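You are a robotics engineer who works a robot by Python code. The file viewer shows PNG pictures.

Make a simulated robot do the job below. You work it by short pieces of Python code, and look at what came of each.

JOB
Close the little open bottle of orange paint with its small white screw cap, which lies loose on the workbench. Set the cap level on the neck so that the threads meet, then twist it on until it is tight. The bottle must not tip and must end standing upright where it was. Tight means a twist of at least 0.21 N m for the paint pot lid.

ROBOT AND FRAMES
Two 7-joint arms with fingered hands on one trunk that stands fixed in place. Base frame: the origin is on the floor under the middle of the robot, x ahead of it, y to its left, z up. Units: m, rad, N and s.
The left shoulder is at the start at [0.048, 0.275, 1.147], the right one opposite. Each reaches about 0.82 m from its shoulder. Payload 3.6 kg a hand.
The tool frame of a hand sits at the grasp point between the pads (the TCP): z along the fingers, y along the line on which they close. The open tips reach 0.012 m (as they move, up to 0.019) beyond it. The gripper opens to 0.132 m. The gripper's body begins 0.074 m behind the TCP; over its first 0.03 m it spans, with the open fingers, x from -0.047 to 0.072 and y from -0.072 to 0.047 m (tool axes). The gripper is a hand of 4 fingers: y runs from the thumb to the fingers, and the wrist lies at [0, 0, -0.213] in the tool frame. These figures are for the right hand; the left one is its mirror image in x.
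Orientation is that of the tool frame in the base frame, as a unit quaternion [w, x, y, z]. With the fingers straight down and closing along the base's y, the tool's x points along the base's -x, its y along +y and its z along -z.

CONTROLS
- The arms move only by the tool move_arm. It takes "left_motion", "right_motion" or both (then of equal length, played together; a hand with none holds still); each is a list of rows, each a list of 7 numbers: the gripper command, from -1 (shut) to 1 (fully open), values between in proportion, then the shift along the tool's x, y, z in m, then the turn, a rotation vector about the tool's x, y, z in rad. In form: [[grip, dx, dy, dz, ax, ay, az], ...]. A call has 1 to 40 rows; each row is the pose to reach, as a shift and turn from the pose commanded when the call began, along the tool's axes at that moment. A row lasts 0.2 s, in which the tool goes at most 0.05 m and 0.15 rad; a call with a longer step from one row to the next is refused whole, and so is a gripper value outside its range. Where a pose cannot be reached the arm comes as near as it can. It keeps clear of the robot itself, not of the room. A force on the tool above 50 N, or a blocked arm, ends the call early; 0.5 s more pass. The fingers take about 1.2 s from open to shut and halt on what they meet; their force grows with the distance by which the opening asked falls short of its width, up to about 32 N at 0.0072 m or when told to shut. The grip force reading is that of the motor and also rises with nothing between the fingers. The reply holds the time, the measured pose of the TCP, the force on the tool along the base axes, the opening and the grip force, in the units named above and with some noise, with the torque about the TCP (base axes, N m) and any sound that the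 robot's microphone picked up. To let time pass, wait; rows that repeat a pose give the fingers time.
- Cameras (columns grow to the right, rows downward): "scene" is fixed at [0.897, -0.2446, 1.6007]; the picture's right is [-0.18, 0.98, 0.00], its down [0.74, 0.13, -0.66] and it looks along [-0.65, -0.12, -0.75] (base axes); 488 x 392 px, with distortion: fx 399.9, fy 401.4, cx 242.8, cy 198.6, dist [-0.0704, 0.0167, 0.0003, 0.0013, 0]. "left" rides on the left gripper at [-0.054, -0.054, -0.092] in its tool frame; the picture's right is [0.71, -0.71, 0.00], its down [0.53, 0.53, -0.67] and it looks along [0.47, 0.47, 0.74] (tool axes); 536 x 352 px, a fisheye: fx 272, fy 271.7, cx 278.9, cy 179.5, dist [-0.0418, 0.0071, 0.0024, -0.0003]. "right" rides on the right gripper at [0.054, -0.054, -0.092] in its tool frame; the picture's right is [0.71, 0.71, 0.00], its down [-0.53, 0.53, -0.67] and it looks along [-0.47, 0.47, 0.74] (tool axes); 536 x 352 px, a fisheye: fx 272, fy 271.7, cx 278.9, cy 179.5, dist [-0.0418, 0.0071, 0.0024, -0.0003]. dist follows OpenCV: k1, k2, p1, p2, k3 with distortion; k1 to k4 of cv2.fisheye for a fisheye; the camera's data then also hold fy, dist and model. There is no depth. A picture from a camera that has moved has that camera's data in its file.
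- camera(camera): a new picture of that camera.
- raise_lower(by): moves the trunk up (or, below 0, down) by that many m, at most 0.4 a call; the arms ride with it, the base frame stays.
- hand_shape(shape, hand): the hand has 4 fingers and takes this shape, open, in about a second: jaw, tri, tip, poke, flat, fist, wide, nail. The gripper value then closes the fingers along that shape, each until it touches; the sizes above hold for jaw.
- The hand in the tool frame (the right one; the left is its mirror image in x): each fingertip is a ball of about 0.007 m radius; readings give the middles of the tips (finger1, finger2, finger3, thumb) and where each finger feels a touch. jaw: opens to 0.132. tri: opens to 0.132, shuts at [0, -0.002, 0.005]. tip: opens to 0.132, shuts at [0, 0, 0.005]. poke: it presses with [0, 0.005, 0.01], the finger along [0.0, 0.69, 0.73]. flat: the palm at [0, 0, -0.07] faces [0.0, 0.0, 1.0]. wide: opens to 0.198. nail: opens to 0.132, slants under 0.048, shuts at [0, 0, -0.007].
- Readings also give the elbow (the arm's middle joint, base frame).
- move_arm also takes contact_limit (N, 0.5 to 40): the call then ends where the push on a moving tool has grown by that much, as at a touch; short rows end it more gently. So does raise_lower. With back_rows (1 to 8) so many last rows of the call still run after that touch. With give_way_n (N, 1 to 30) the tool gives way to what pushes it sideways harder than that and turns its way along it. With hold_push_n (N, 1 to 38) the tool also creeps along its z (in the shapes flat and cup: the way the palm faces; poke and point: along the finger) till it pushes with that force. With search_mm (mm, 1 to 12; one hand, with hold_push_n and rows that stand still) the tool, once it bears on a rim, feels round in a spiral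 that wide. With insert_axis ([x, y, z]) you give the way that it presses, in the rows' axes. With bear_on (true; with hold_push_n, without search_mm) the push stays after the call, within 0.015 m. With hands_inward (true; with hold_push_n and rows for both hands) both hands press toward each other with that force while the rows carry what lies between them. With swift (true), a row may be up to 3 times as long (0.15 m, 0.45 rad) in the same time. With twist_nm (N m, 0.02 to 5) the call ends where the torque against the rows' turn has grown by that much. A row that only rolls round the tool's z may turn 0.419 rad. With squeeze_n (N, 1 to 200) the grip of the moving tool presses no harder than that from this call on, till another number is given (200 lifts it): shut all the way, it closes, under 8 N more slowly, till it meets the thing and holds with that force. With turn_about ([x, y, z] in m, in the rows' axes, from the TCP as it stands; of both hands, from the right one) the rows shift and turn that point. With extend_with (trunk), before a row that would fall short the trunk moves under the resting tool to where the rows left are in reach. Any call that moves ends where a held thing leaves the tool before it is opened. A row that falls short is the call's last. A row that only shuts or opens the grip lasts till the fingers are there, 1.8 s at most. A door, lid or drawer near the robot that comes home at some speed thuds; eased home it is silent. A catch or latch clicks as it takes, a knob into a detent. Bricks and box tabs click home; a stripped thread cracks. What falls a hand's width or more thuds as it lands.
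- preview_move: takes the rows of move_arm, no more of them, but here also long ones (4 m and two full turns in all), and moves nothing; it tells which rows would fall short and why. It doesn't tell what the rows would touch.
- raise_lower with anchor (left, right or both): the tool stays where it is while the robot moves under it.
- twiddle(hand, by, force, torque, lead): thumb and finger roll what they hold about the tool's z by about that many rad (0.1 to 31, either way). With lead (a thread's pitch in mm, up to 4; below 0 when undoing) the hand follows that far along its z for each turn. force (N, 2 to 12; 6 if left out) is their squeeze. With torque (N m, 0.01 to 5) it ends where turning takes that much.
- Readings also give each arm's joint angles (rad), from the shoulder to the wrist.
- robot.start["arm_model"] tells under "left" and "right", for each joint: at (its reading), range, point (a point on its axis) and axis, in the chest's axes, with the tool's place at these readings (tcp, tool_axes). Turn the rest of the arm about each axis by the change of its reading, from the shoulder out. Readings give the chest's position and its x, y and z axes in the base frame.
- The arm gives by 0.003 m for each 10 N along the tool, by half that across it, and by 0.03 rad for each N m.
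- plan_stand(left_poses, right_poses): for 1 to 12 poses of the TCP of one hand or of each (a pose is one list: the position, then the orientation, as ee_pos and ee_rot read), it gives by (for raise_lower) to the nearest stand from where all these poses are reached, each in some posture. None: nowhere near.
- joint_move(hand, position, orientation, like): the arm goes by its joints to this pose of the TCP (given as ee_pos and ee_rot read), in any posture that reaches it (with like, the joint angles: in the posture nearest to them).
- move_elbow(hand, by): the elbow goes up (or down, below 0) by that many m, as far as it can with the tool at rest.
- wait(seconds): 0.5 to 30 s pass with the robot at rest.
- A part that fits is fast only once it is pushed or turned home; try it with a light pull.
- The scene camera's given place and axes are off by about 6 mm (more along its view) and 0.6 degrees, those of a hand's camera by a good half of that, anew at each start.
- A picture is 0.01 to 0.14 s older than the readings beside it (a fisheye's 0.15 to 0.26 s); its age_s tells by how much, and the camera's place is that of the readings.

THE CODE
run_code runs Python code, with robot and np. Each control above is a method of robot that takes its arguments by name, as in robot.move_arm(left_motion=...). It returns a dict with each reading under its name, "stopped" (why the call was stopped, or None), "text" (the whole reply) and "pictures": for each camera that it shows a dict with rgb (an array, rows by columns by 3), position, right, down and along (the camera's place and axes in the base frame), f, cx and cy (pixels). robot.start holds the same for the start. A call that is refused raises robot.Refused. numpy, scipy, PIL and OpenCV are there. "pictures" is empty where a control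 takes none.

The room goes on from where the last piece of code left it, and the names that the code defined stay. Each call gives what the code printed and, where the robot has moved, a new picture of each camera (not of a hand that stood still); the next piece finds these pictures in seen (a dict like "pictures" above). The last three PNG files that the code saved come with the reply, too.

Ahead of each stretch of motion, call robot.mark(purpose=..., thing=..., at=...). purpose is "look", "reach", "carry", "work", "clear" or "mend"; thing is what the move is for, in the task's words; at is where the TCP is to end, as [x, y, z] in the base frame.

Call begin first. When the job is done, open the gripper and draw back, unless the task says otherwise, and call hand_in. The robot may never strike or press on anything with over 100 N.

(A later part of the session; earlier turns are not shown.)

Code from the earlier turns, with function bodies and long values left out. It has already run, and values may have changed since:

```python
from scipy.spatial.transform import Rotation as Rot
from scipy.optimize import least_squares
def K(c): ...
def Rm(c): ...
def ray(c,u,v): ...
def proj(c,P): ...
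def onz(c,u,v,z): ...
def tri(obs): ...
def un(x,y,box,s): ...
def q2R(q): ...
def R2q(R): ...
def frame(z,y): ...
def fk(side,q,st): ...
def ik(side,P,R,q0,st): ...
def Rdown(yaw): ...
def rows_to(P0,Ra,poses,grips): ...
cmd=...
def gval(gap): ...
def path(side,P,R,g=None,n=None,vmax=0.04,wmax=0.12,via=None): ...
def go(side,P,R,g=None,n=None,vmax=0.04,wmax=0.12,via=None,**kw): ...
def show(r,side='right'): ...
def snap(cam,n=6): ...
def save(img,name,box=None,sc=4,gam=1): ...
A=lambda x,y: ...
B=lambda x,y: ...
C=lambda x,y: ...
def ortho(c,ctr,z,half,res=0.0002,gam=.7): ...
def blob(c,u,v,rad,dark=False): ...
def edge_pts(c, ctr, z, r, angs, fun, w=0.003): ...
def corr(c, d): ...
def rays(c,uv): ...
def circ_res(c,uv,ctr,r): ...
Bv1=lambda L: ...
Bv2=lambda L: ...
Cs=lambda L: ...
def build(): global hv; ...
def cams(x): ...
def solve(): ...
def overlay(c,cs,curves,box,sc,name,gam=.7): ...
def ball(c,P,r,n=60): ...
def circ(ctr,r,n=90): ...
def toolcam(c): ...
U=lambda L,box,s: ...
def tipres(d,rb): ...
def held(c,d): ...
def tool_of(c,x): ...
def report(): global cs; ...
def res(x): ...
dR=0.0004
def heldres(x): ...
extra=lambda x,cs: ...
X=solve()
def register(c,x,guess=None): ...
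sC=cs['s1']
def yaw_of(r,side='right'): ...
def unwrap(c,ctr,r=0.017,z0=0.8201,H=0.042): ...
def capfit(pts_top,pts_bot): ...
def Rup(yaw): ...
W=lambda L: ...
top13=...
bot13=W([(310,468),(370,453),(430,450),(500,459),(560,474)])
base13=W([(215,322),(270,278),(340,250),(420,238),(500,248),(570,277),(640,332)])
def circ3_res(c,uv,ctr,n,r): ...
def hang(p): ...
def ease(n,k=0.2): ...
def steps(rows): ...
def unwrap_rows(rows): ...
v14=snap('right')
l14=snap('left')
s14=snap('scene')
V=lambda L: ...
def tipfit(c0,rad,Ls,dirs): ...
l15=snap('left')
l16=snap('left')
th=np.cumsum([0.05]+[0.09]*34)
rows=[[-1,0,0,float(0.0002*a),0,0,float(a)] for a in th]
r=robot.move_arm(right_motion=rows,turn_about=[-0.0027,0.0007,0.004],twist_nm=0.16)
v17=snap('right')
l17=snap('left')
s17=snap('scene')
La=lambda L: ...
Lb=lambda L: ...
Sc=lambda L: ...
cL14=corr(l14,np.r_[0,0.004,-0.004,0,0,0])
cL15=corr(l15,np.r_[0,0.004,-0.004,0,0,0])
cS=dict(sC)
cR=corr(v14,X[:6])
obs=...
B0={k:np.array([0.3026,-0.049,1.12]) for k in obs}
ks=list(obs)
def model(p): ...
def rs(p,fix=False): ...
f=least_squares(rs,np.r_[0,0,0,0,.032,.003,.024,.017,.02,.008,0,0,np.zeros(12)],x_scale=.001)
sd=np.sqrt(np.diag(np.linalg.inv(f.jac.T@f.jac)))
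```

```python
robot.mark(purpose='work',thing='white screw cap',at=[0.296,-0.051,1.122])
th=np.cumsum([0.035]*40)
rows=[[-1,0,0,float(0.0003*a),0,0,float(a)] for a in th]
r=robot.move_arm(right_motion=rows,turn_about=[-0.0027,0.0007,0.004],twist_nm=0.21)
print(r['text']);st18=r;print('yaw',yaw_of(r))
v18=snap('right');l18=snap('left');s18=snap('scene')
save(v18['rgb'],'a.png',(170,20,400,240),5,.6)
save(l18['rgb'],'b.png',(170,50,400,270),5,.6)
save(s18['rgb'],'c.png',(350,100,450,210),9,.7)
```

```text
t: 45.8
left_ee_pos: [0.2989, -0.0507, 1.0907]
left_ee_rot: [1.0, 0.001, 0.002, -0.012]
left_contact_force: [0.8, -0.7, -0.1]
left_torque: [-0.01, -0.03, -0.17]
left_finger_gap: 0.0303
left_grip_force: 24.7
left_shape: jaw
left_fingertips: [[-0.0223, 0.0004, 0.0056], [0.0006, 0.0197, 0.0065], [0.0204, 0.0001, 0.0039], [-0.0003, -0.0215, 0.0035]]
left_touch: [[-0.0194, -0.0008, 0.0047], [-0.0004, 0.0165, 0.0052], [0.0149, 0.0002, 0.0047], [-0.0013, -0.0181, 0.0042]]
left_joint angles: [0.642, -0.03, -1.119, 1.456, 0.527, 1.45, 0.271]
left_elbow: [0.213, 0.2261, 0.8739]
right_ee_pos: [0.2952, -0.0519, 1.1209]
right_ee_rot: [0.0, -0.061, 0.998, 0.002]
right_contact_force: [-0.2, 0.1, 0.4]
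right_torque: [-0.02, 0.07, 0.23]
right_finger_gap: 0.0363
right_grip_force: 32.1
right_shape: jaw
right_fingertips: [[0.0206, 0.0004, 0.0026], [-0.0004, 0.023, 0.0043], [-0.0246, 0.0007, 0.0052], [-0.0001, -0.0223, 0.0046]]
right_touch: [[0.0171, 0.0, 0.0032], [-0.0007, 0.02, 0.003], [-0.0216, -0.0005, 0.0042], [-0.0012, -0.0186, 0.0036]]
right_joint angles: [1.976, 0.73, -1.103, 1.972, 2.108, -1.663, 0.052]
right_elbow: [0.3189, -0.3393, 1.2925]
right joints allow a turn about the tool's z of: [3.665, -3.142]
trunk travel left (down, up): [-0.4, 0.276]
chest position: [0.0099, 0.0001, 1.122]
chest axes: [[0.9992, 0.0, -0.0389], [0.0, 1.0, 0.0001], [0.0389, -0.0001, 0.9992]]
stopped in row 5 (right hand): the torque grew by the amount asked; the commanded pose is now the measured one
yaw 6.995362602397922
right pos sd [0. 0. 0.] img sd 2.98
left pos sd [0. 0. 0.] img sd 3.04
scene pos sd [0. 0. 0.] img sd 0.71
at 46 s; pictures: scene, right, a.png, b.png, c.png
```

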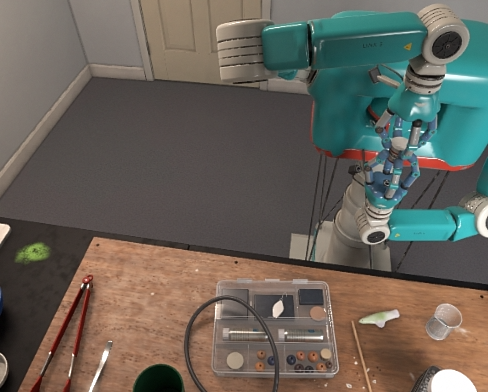

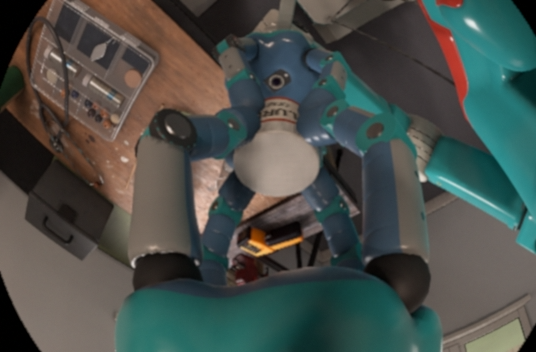

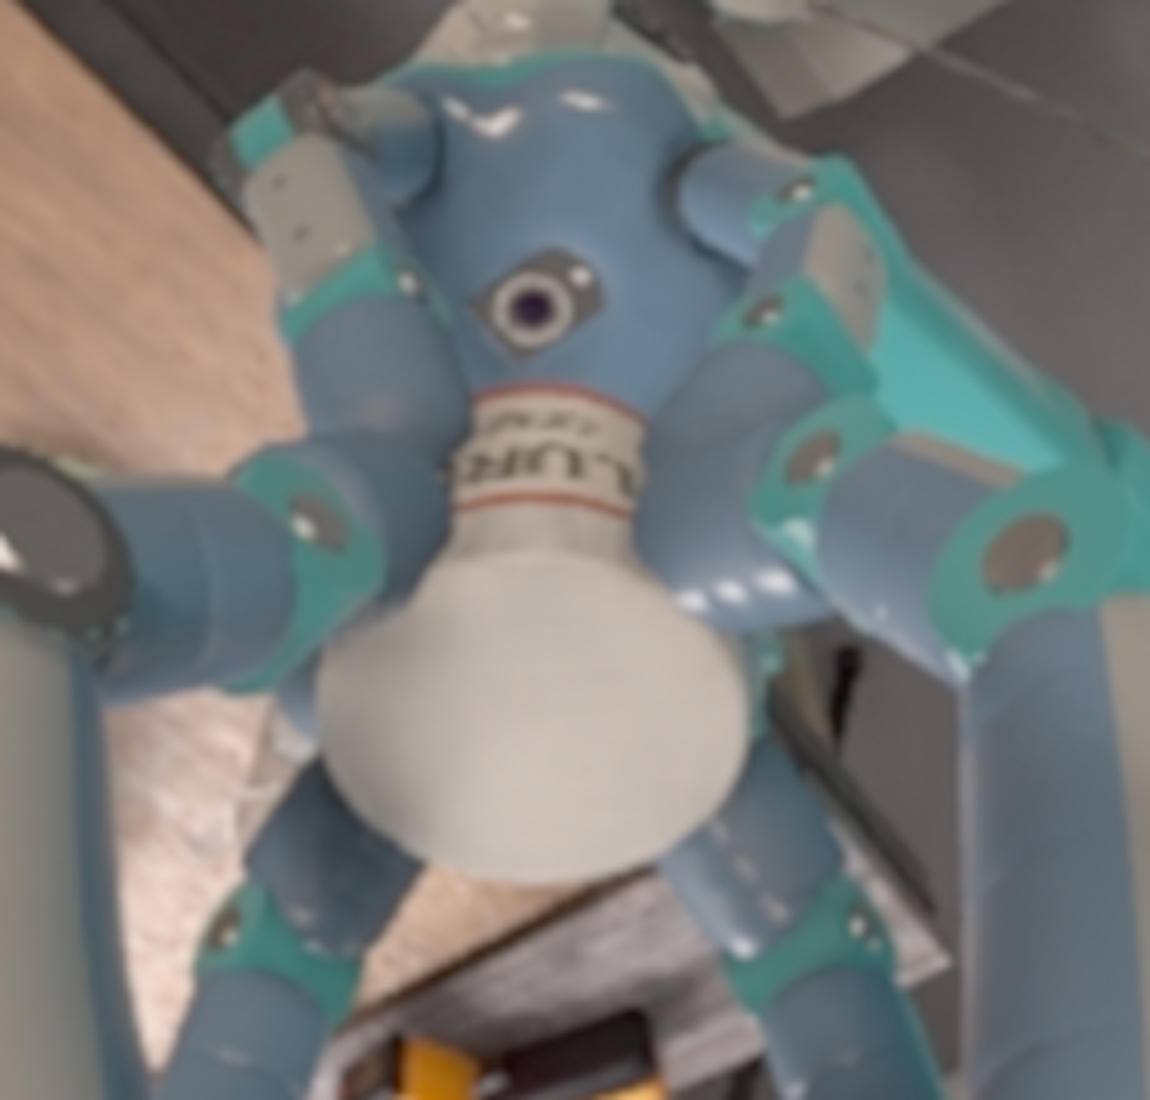

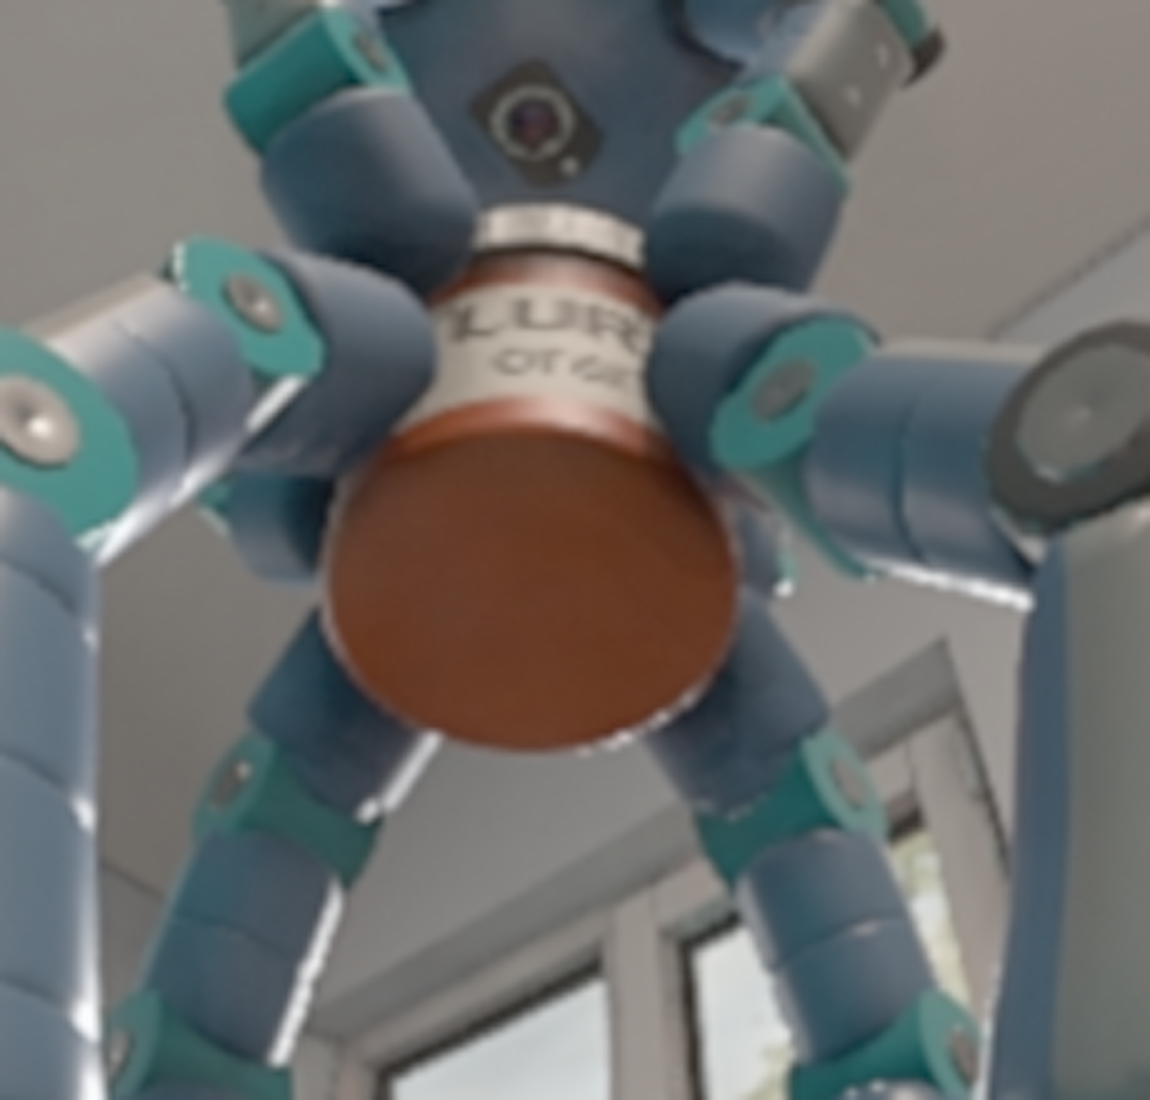

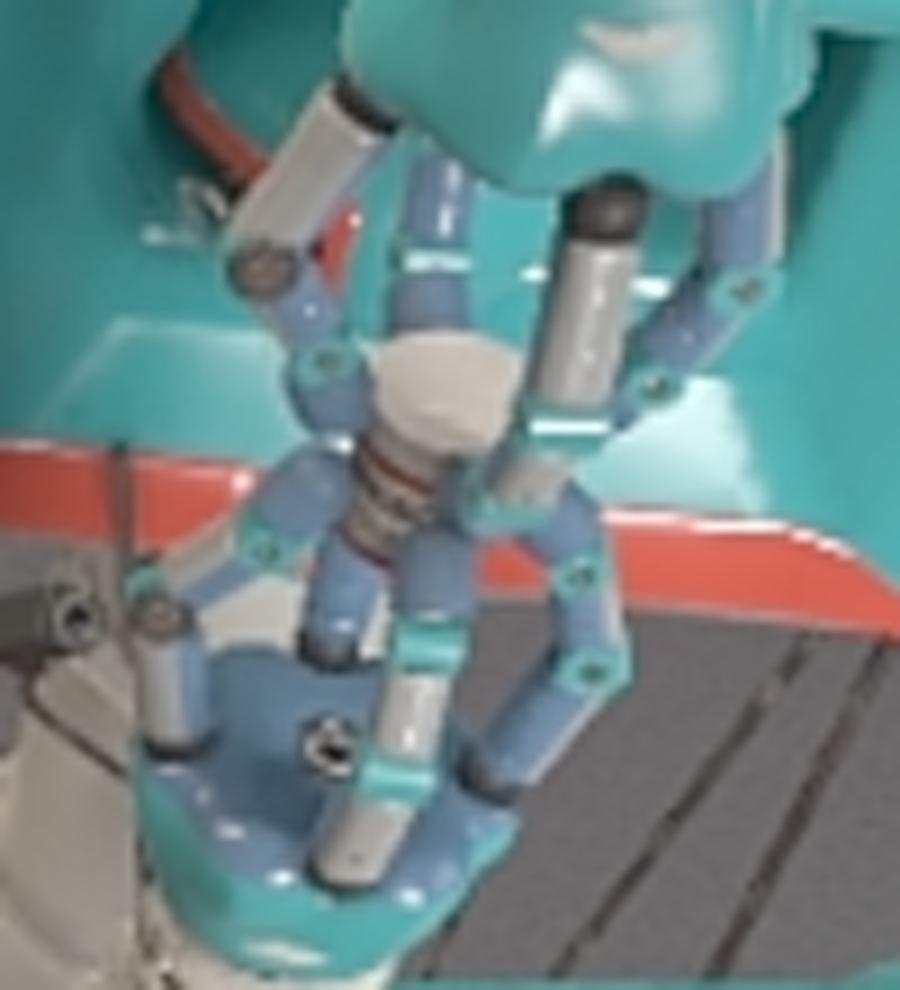

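```python
robot.mark(purpose='work',thing='white screw cap',at=[0.295,-0.052,1.121])
th=np.cumsum([0.0,0.02,0.02,0.02,0.01,0,0])
rows=[[-1,0,0,0,0,0,float(a)] for a in th]
r=robot.move_arm(right_motion=rows,turn_about=[-0.0027,0.0007,0.004],twist_nm=0.17,squeeze_n=20)
print(r['text']);st19=r;print('yaw',yaw_of(r))
v19=snap('right');l19=snap('left');s19=snap('scene')
save(v19['rgb'],'a.png',(170,20,400,240),5,.6)
save(l19['rgb'],'b.png',(170,50,400,270),5,.6)
save(np.hstack([x['rgb'][80:130,250:310] for x in (l16,l17,l18,l19)]),'c.png',None,6,.6)
```

```text
t: 48.5
left_ee_pos: [0.2989, -0.0504, 1.0908]
left_ee_rot: [1.0, 0.001, 0.001, -0.013]
left_contact_force: [0.5, 1.6, -0.5]
left_mean force: [0.24, 1.31, 0.01]
left_torque: [-0.03, -0.11, -0.33]
left_finger_gap: 0.0305
left_grip_force: 24.7
left_shape: jaw
left_fingertips: [[-0.0223, 0.0004, 0.0056], [0.0006, 0.0197, 0.0065], [0.0204, 0.0001, 0.0039], [-0.0003, -0.0215, 0.0035]]
left_touch: [[-0.0193, -0.0003, 0.0048], [-0.0011, 0.0168, 0.0048], [0.0163, 0.0, 0.0044], [-0.0007, -0.0169, 0.0034]]
left_joint angles: [0.644, -0.03, -1.121, 1.457, 0.527, 1.452, 0.272]
left_elbow: [0.213, 0.2261, 0.8739]
right_ee_pos: [0.2955, -0.0502, 1.1215]
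right_ee_rot: [-0.001, -0.029, 1.0, 0.003]
right_contact_force: [-0.2, -1.2, 0.2]
right_mean force: [-0.35, -1.12, -0.4]
right_torque: [-0.06, 0.08, 0.31]
right_finger_gap: 0.0349
right_grip_force: 20.3
right_shape: jaw
right_fingertips: [[0.0196, 0.0, 0.0038], [-0.0004, 0.023, 0.0043], [-0.0246, 0.0007, 0.0052], [-0.0001, -0.0217, 0.0043]]
right_touch: [[0.0173, 0.0001, 0.0041], [-0.0014, 0.0202, 0.004], [-0.0218, 0.0, 0.0039], [-0.0016, -0.019, 0.0038]]
right_joint angles: [1.984, 0.731, -1.112, 1.969, 2.114, -1.658, 0.108]
right_elbow: [0.3149, -0.3422, 1.2954]
right joints allow a turn about the tool's z of: [3.665, -3.142]
trunk travel left (down, up): [-0.4, 0.276]
chest position: [0.0099, 0.0002, 1.122]
chest axes: [[0.9992, 0.0, -0.0389], [0.0, 1.0, 0.0], [0.0389, 0.0, 0.9992]]
yaw 3.3225404557115286
right pos sd [0. 0. 0.] img sd 1.11
left pos sd [0. 0. 0.] img sd 2.98
scene pos sd [0. 0. 0.] img sd 0.71
at 49 s; pictures: scene, right, a.png, b.png, c.png
```

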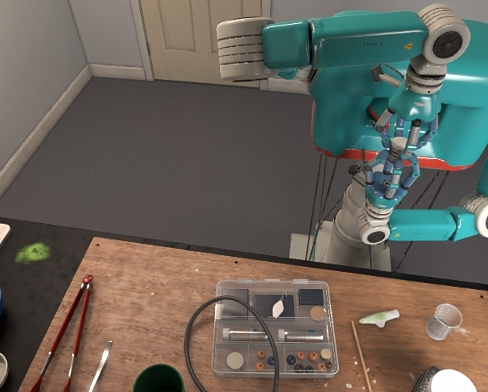

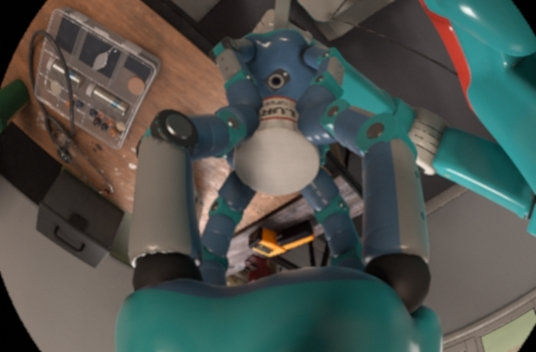

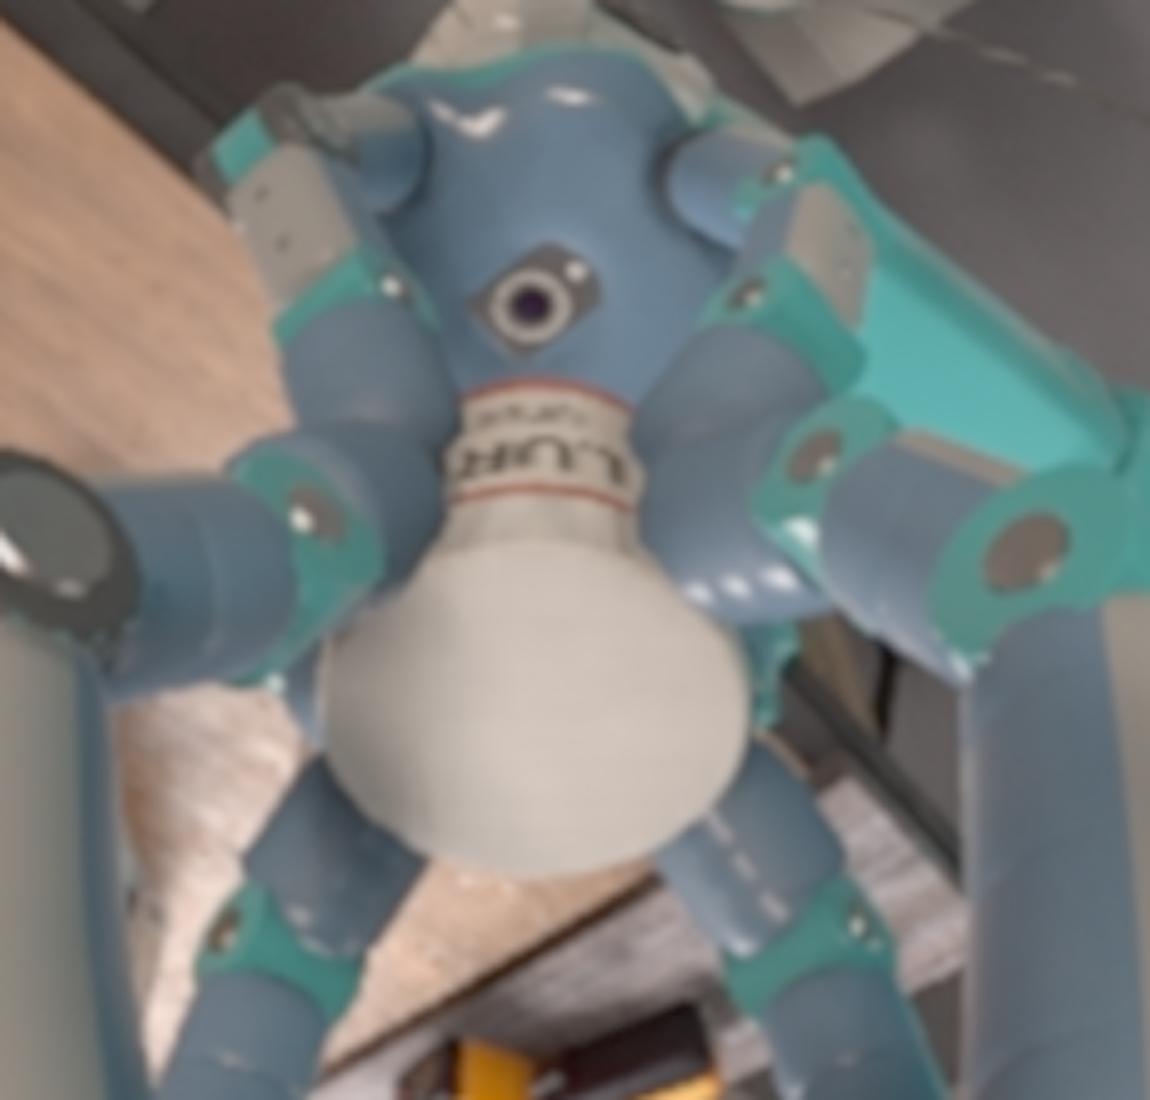

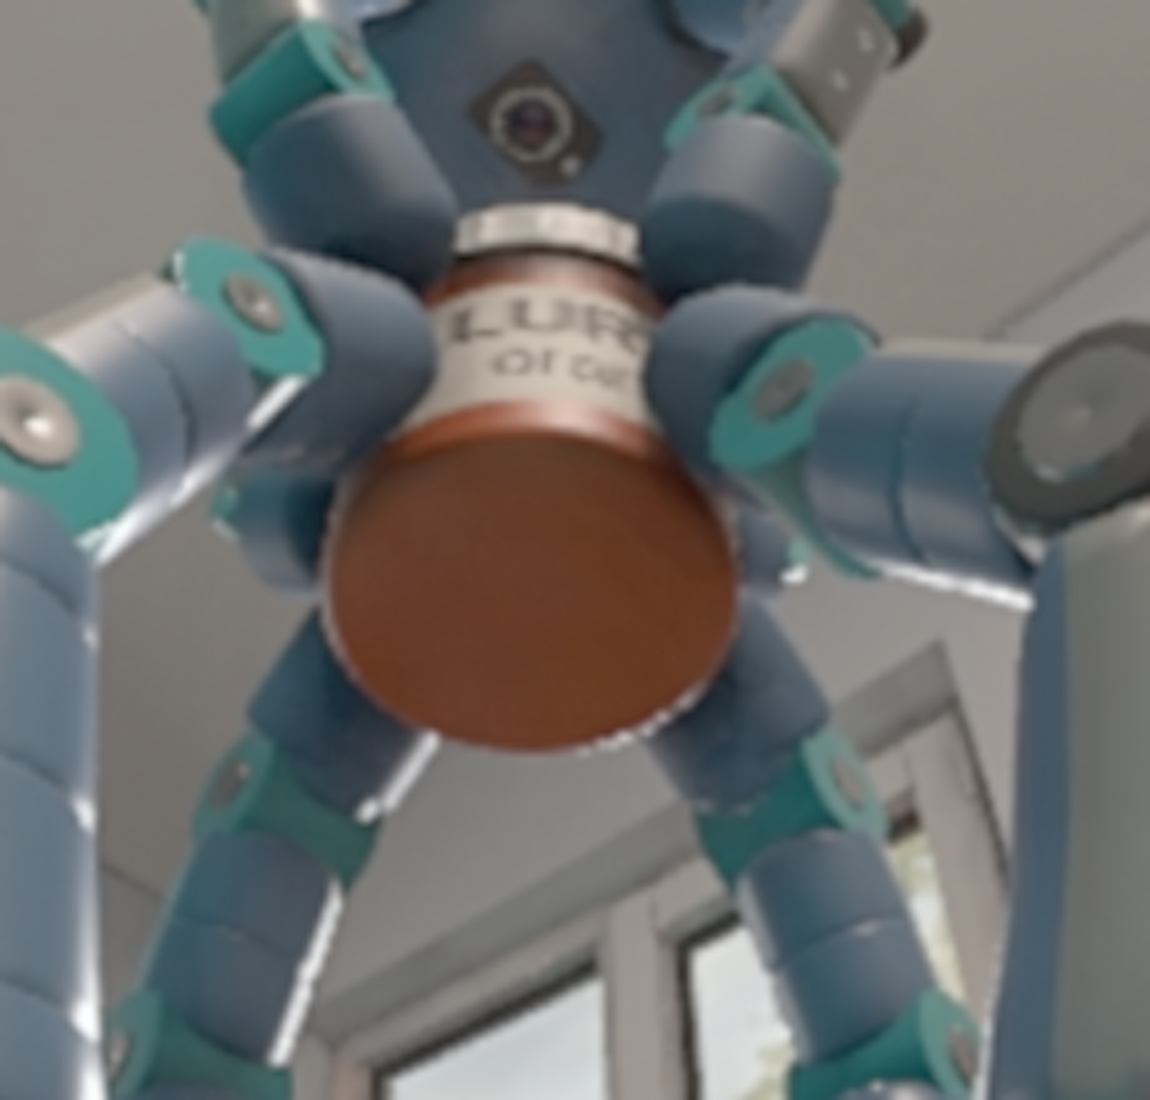

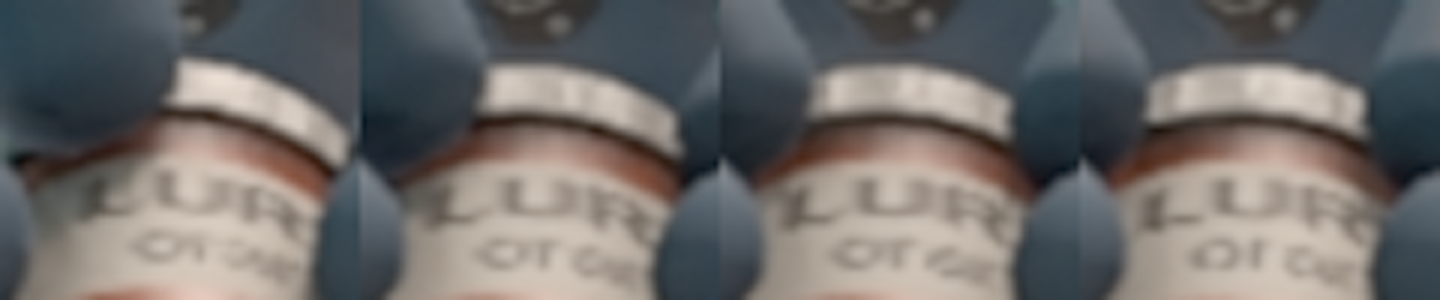

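```python
robot.mark(purpose='clear',thing='bottle of orange paint',at=[0.298,-0.05,1.091])
r=robot.move_arm(left_motion=[[gval(0.095),0,0,0,0,0,0]])
print(r['text']);st20=r;print('yaw',yaw_of(r))
v20=snap('right');l20=snap('left')
save(v20['rgb'],'a.png',(230,70,330,210),9,.5)
save(l20['rgb'],'b.png',(225,75,330,205),9,.5)
Pr0=np.array(r['right_ee_pos']);Rr0=Rdown(yaw_of(r));ya=yaw_of(r);yb=-109.
PE=np.array([0.4924,-0.5577,0.875]);c1=Pr0+[0,0,0.15];c2=np.array([0.4924,-0.5577,1.10]);N=28
sp=ease(N,0.25)
poses=[((1-s)**3*Pr0+3*s*(1-s)**2*c1+3*s*s*(1-s)*c2+s**3*PE,Rdown(ya+(yb-ya)*s)) for s in sp]
rowsR=unwrap_rows(rows_to(Pr0,Rr0,poses,[-1]*N));print(steps(rowsR))
print(np.round([p[0]-Pr0 for p in poses[:10]],3))
print(robot.preview_move(right_motion=rowsR)['text'])
```

```text
t: 50.4
left_ee_pos: [0.2989, -0.0507, 1.0907]
left_ee_rot: [1.0, 0.001, 0.002, -0.009]
left_contact_force: [-0.3, -0.4, -0.6]
left_mean force: [0.1, 0.39, -0.01]
left_torque: [0.0, -0.02, 0.06]
left_finger_gap: 0.0914
left_grip_force: 0.0
left_shape: jaw
left_fingertips: [[-0.0539, 0.0007, 0.0046], [0.0, 0.0535, 0.005], [0.0539, 0.0003, 0.0051], [0.0002, -0.0537, 0.0045]]
left_joint angles: [0.641, -0.031, -1.119, 1.457, 0.525, 1.449, 0.265]
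left_elbow: [0.2127, 0.2223, 0.869]
right_ee_pos: [0.2954, -0.0505, 1.121]
right_ee_rot: [0.001, -0.026, 1.0, 0.004]
right_contact_force: [-0.1, 0.0, -1.4]
right_mean force: [-0.06, -0.36, -0.25]
right_torque: [0.01, 0.03, -0.01]
right_finger_gap: 0.035
right_grip_force: 20.1
right_shape: jaw
right_fingertips: [[0.0207, 0.0, 0.0046], [-0.0001, 0.0238, 0.0044], [-0.0246, 0.0007, 0.0052], [0.0005, -0.0221, 0.0043]]
right_touch: [[0.0173, 0.0001, 0.0045], [-0.0009, 0.0198, 0.0041], [-0.0219, 0.0007, 0.0041], [-0.0007, -0.0189, 0.0037]]
right_joint angles: [1.984, 0.733, -1.114, 1.972, 2.112, -1.653, 0.119]
right_elbow: [0.3144, -0.338, 1.2943]
left joints allow a turn about the tool's z of: [0.524, -3.142]
trunk travel left (down, up): [-0.4, 0.276]
chest position: [0.0099, 0.0002, 1.122]
chest axes: [[0.9992, 0.0, -0.0389], [0.0, 1.0, 0.0], [0.0389, 0.0, 0.9992]]
yaw 2.9782073923467984
right pos sd [0. 0. 0.] img sd 3.43
left pos sd [0. 0. 0.] img sd 5.08
(np.float64(0.042), 0.093)
[[ 0.    -0.     0.002]
 [ 0.    -0.     0.006]
 [ 0.001 -0.001  0.013]
 [ 0.002 -0.004  0.022]
 [ 0.004 -0.01   0.031]
 [ 0.008 -0.021  0.041]
 [ 0.015 -0.038  0.049]
 [ 0.023 -0.06   0.055]
 [ 0.033 -0.086  0.057]
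 [ 0.045 -0.116  0.055]]
every row is in reach
right fingertips at the last pose, as now bent (base frame): [[0.501, -0.537, 0.868], [0.517, -0.565, 0.869], [0.486, -0.581, 0.868], [0.473, -0.55, 0.869]]
at 50 s; pictures: scene, left, a.png, b.png
```

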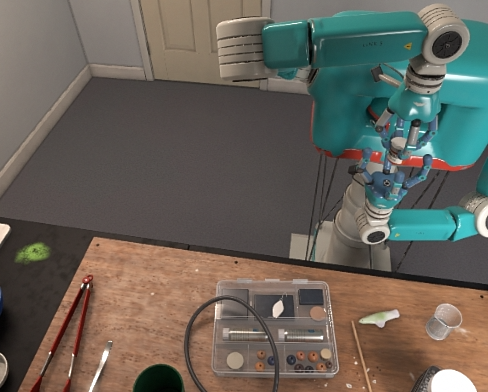

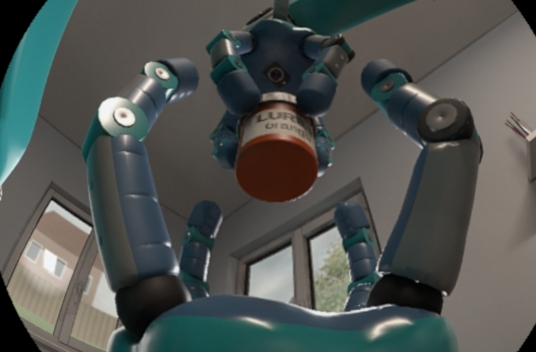

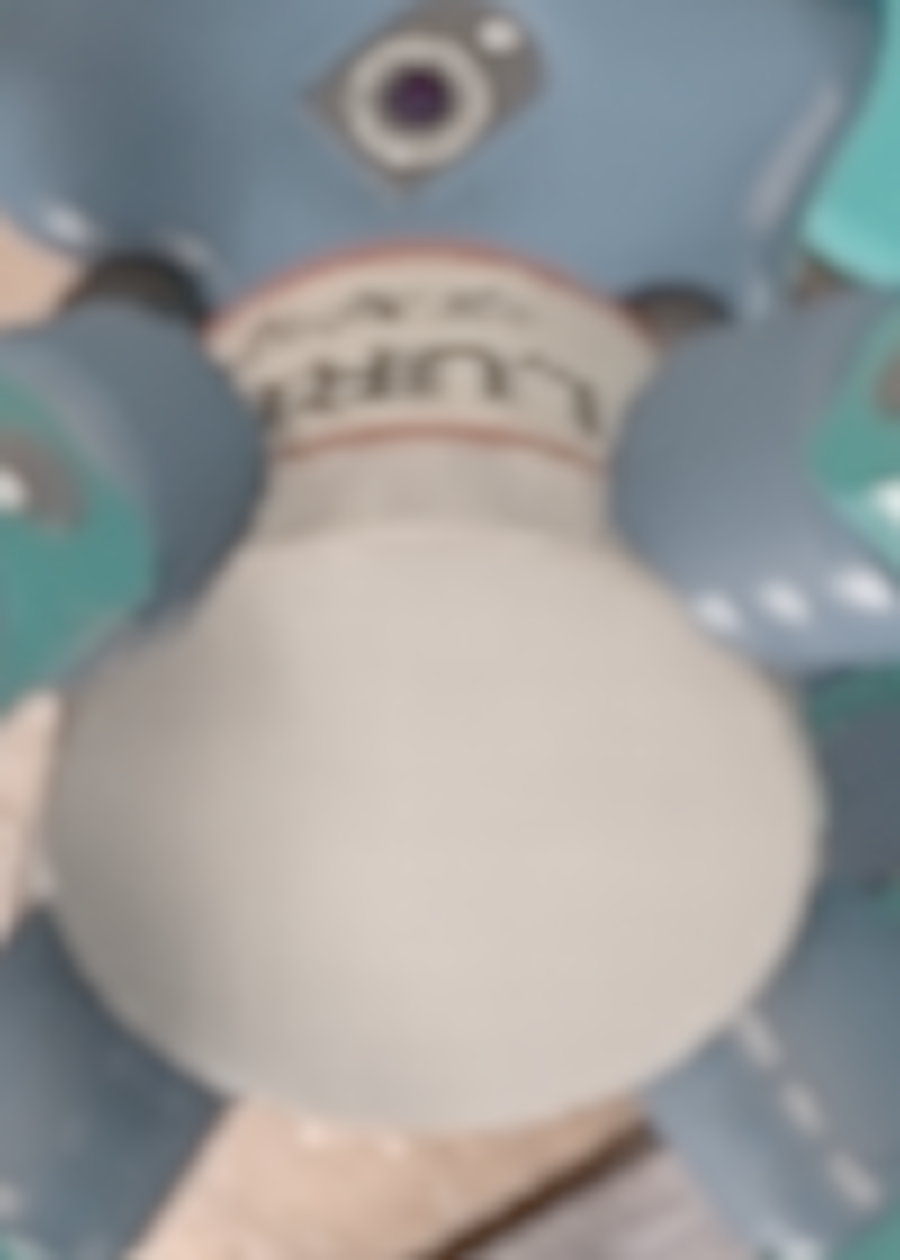

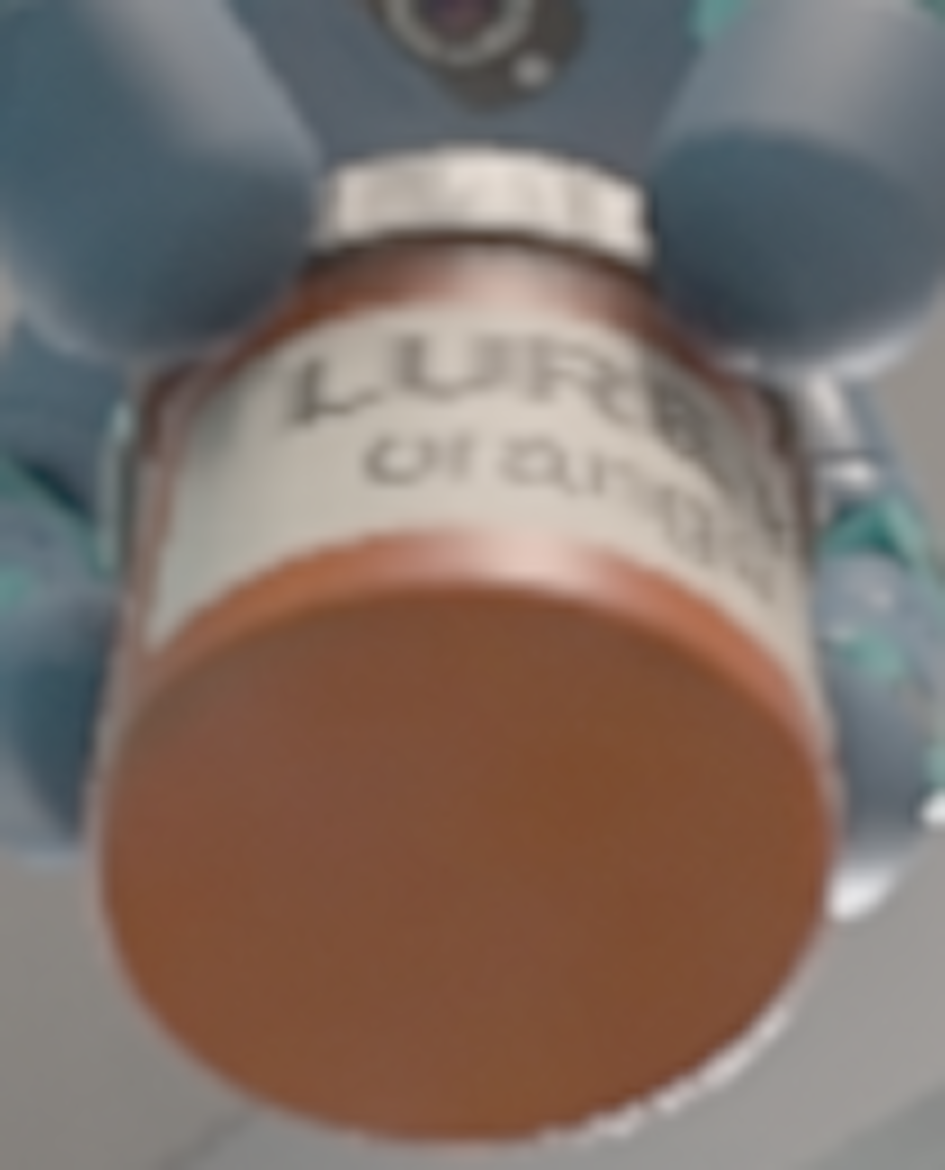

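```python
Rr0=q2R(st20['right_ee_rot'])
tilt0=Rot.from_matrix(Rdown(ya).T@Rr0).as_rotvec()
poses=[((1-s)**3*Pr0+3*s*(1-s)**2*c1+3*s*s*(1-s)*c2+s**3*PE,Rdown(ya+(yb-ya)*s)@Rot.from_rotvec(tilt0*(1-s)).as_matrix()) for s in sp]
rowsR=unwrap_rows(rows_to(Pr0,Rr0,poses,[-1]*N))
robot.mark(purpose='carry',thing='bottle of orange paint',at=[0.4924,-0.5577,0.859])
r=robot.move_arm(right_motion=rowsR+rowsR[-1:])
show(r);st21=r;print('yaw',yaw_of(r))
cmd['right']=[PE.copy(),Rdown(yb),-1.0]
v21=snap('right');s21=snap('scene')
save(v21['rgb'],'a.png',None,2.5,.7)
save(s21['rgb'],'c.png',(95,225,175,305),12,.7)
```

```text
t: 56.7
right_ee_pos: [0.4931, -0.5606, 0.8772]
right_ee_rot: [-0.001, 0.812, 0.584, -0.001]
right_contact_force: [-0.8, 0.1, -1.2]
right_torque: [-0.07, 0.0, 0.0]
right_finger_gap: 0.0354
right_grip_force: 19.9
right_shape: jaw
right_fingertips: [[0.0201, 0.0003, 0.0037], [0.0, 0.0229, 0.0039], [-0.0246, 0.0007, 0.0052], [0.0005, -0.0221, 0.0043]]
right_touch: [[0.0168, -0.0002, 0.0032], [-0.0018, 0.0212, 0.0045], [-0.0226, 0.0003, 0.0039], [-0.0003, -0.019, 0.004]]
right_joint angles: [1.288, 1.391, -1.497, 1.203, 1.817, -1.299, 0.37]
right_elbow: [0.212, -0.5397, 1.167]
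right joints allow a turn about the tool's z of: [2.618, -3.316]
trunk travel left (down, up): [-0.4, 0.276]
chest position: [0.0089, -0.0, 1.1208]
chest axes: [[0.9992, 0.0, -0.0395], [0.0, 1.0, 0.0001], [0.0395, -0.0001, 0.9992]]
yaw -108.55169394077411
right pos sd [0. 0. 0.] img sd 1.7
scene pos sd [0. 0. 0.] img sd 0.71
at 57 s; pictures: scene, right, a.png, c.png
```

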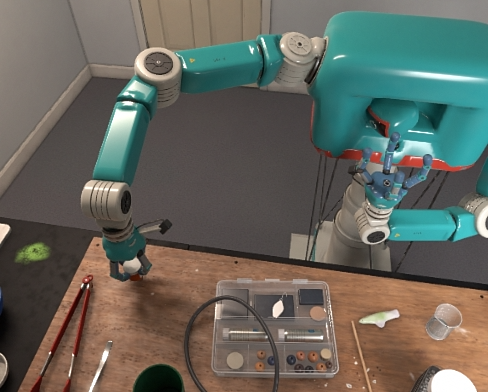

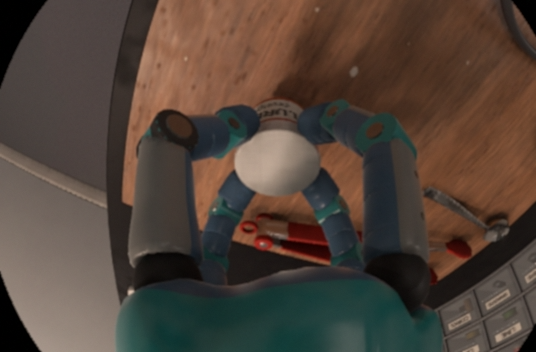

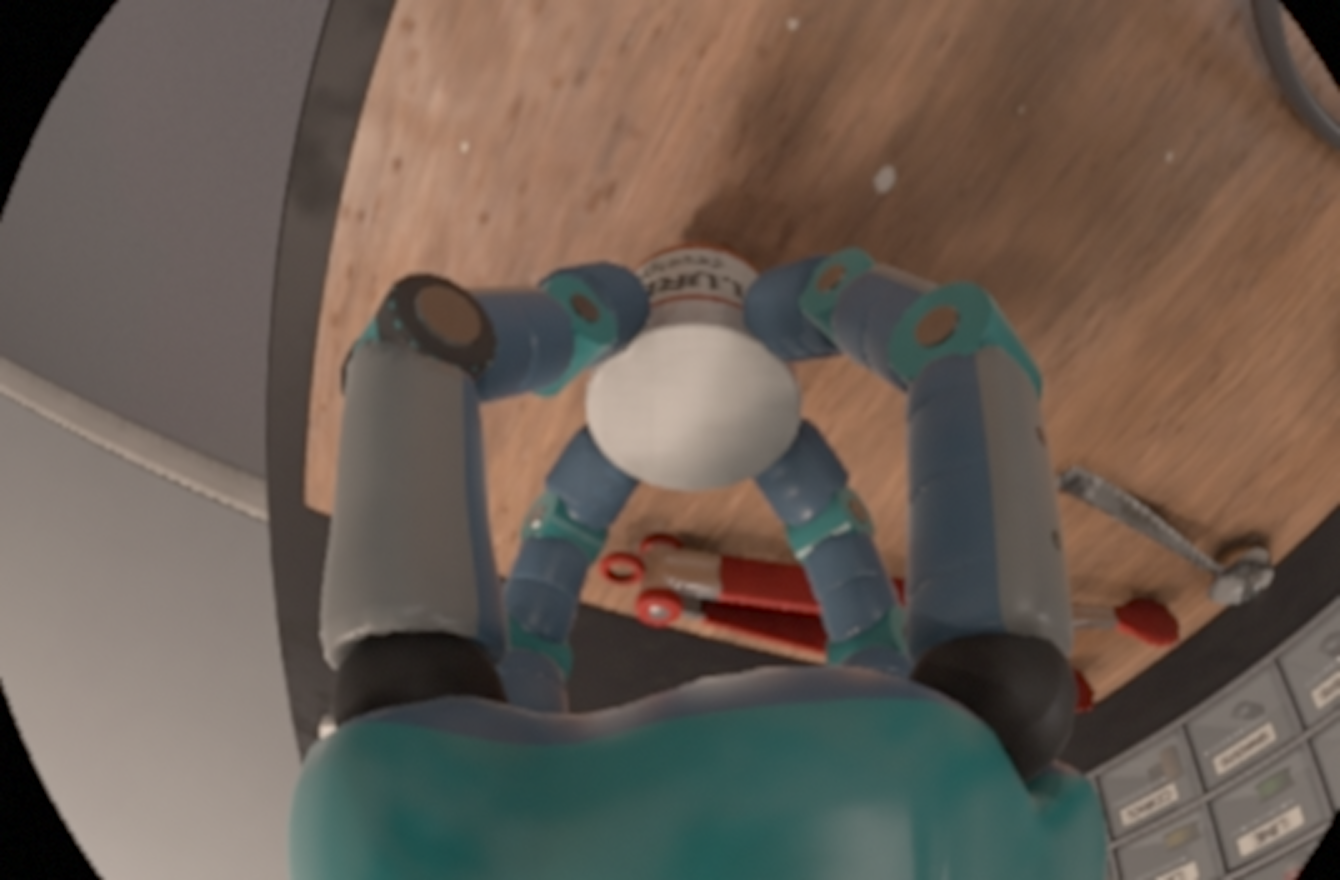

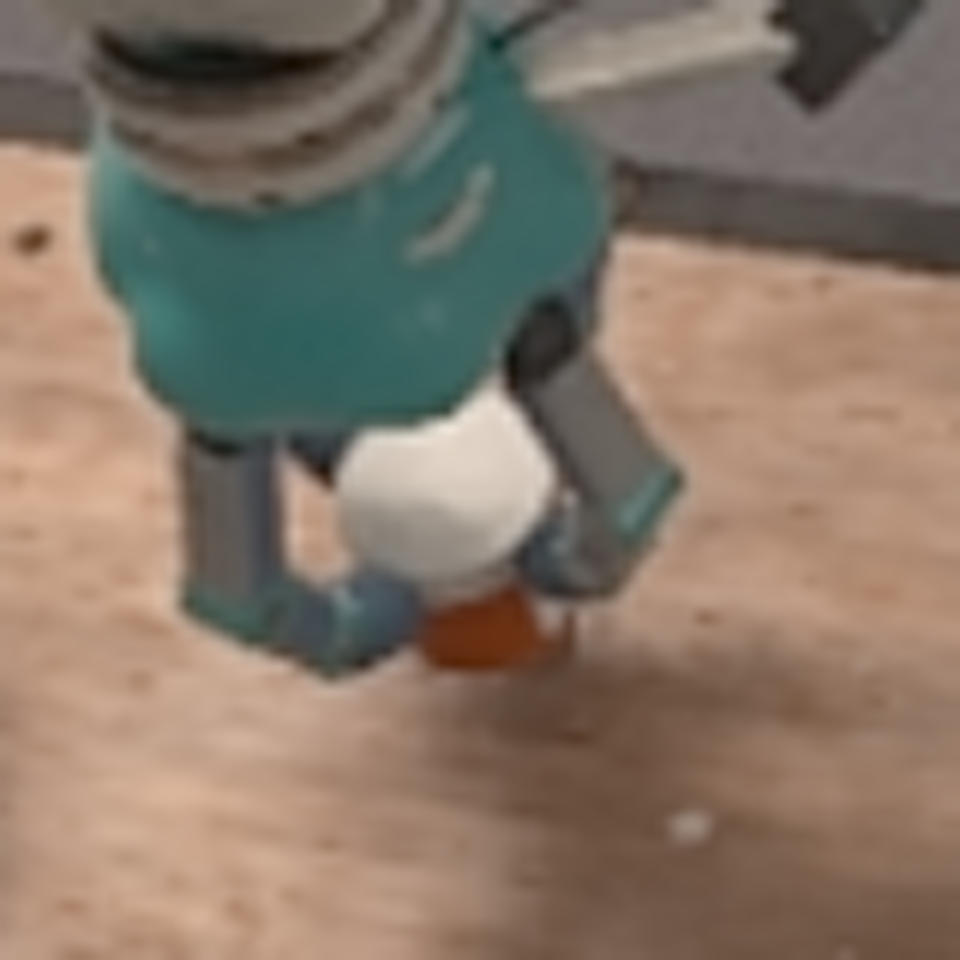

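```python
robot.mark(purpose='carry',thing='bottle of orange paint',at=[0.493,-0.5575,0.859])
Rb=Rdown(yb);zs=[0.004,0.008,0.012,0.0145]+[0.0145+0.0012*i for i in range(1,10)]
rows=[[-1]+[float(v) for v in Rb.T@np.array([0,0.003*min(1,(i+1)/3),-z])]+[0,0,0] for i,z in enumerate(zs)]
r=robot.move_arm(right_motion=rows,contact_limit=2.5)
show(r);st22=r
v22=snap('right');s22=snap('scene')
save(v22['rgb'],'a.png',(230,70,330,210),9,.5)
overlay(s22,None,[(sC,circ([X[17],X[18],X[12]],X[20]+dR),(0,255,0))],(115,250,160,295),16,'c.png',.6)
```

```text
t: 59.4
right_ee_pos: [0.4928, -0.5562, 0.8582]
right_ee_rot: [0.0, 0.812, 0.584, -0.001]
right_contact_force: [0.0, 0.0, 1.9]
right_torque: [-0.03, -0.01, -0.01]
right_finger_gap: 0.0349
right_grip_force: 20.3
right_shape: jaw
right_fingertips: [[0.0201, 0.0003, 0.0037], [0.0, 0.0229, 0.0039], [-0.0246, 0.0007, 0.0052], [0.0005, -0.0221, 0.0043]]
right_touch: [[0.017, -0.0005, 0.0038], [-0.001, 0.0207, 0.0034], [-0.0218, 0.0003, 0.0052], [-0.0004, -0.0188, 0.0041]]
right_joint angles: [1.253, 1.37, -1.497, 1.201, 1.808, -1.26, 0.379]
right_elbow: [0.2179, -0.5425, 1.153]
right joints allow a turn about the tool's z of: [2.618, -3.316]
trunk travel left (down, up): [-0.398, 0.277]
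chest position: [0.0087, 0.0002, 1.1208]
chest axes: [[0.9992, 0.0, -0.0394], [0.0, 1.0, -0.0001], [0.0394, 0.0001, 0.9992]]
stopped in row 11 (right hand): the force on the tool changed by as much as was asked; the commanded pose now lies on the row's line, as far along as the tool got
right pos sd [0. 0. 0.] img sd 2.55
scene pos sd [0. 0. 0.] img sd 0.71
at 59 s; pictures: scene, right, a.png, c.png
```

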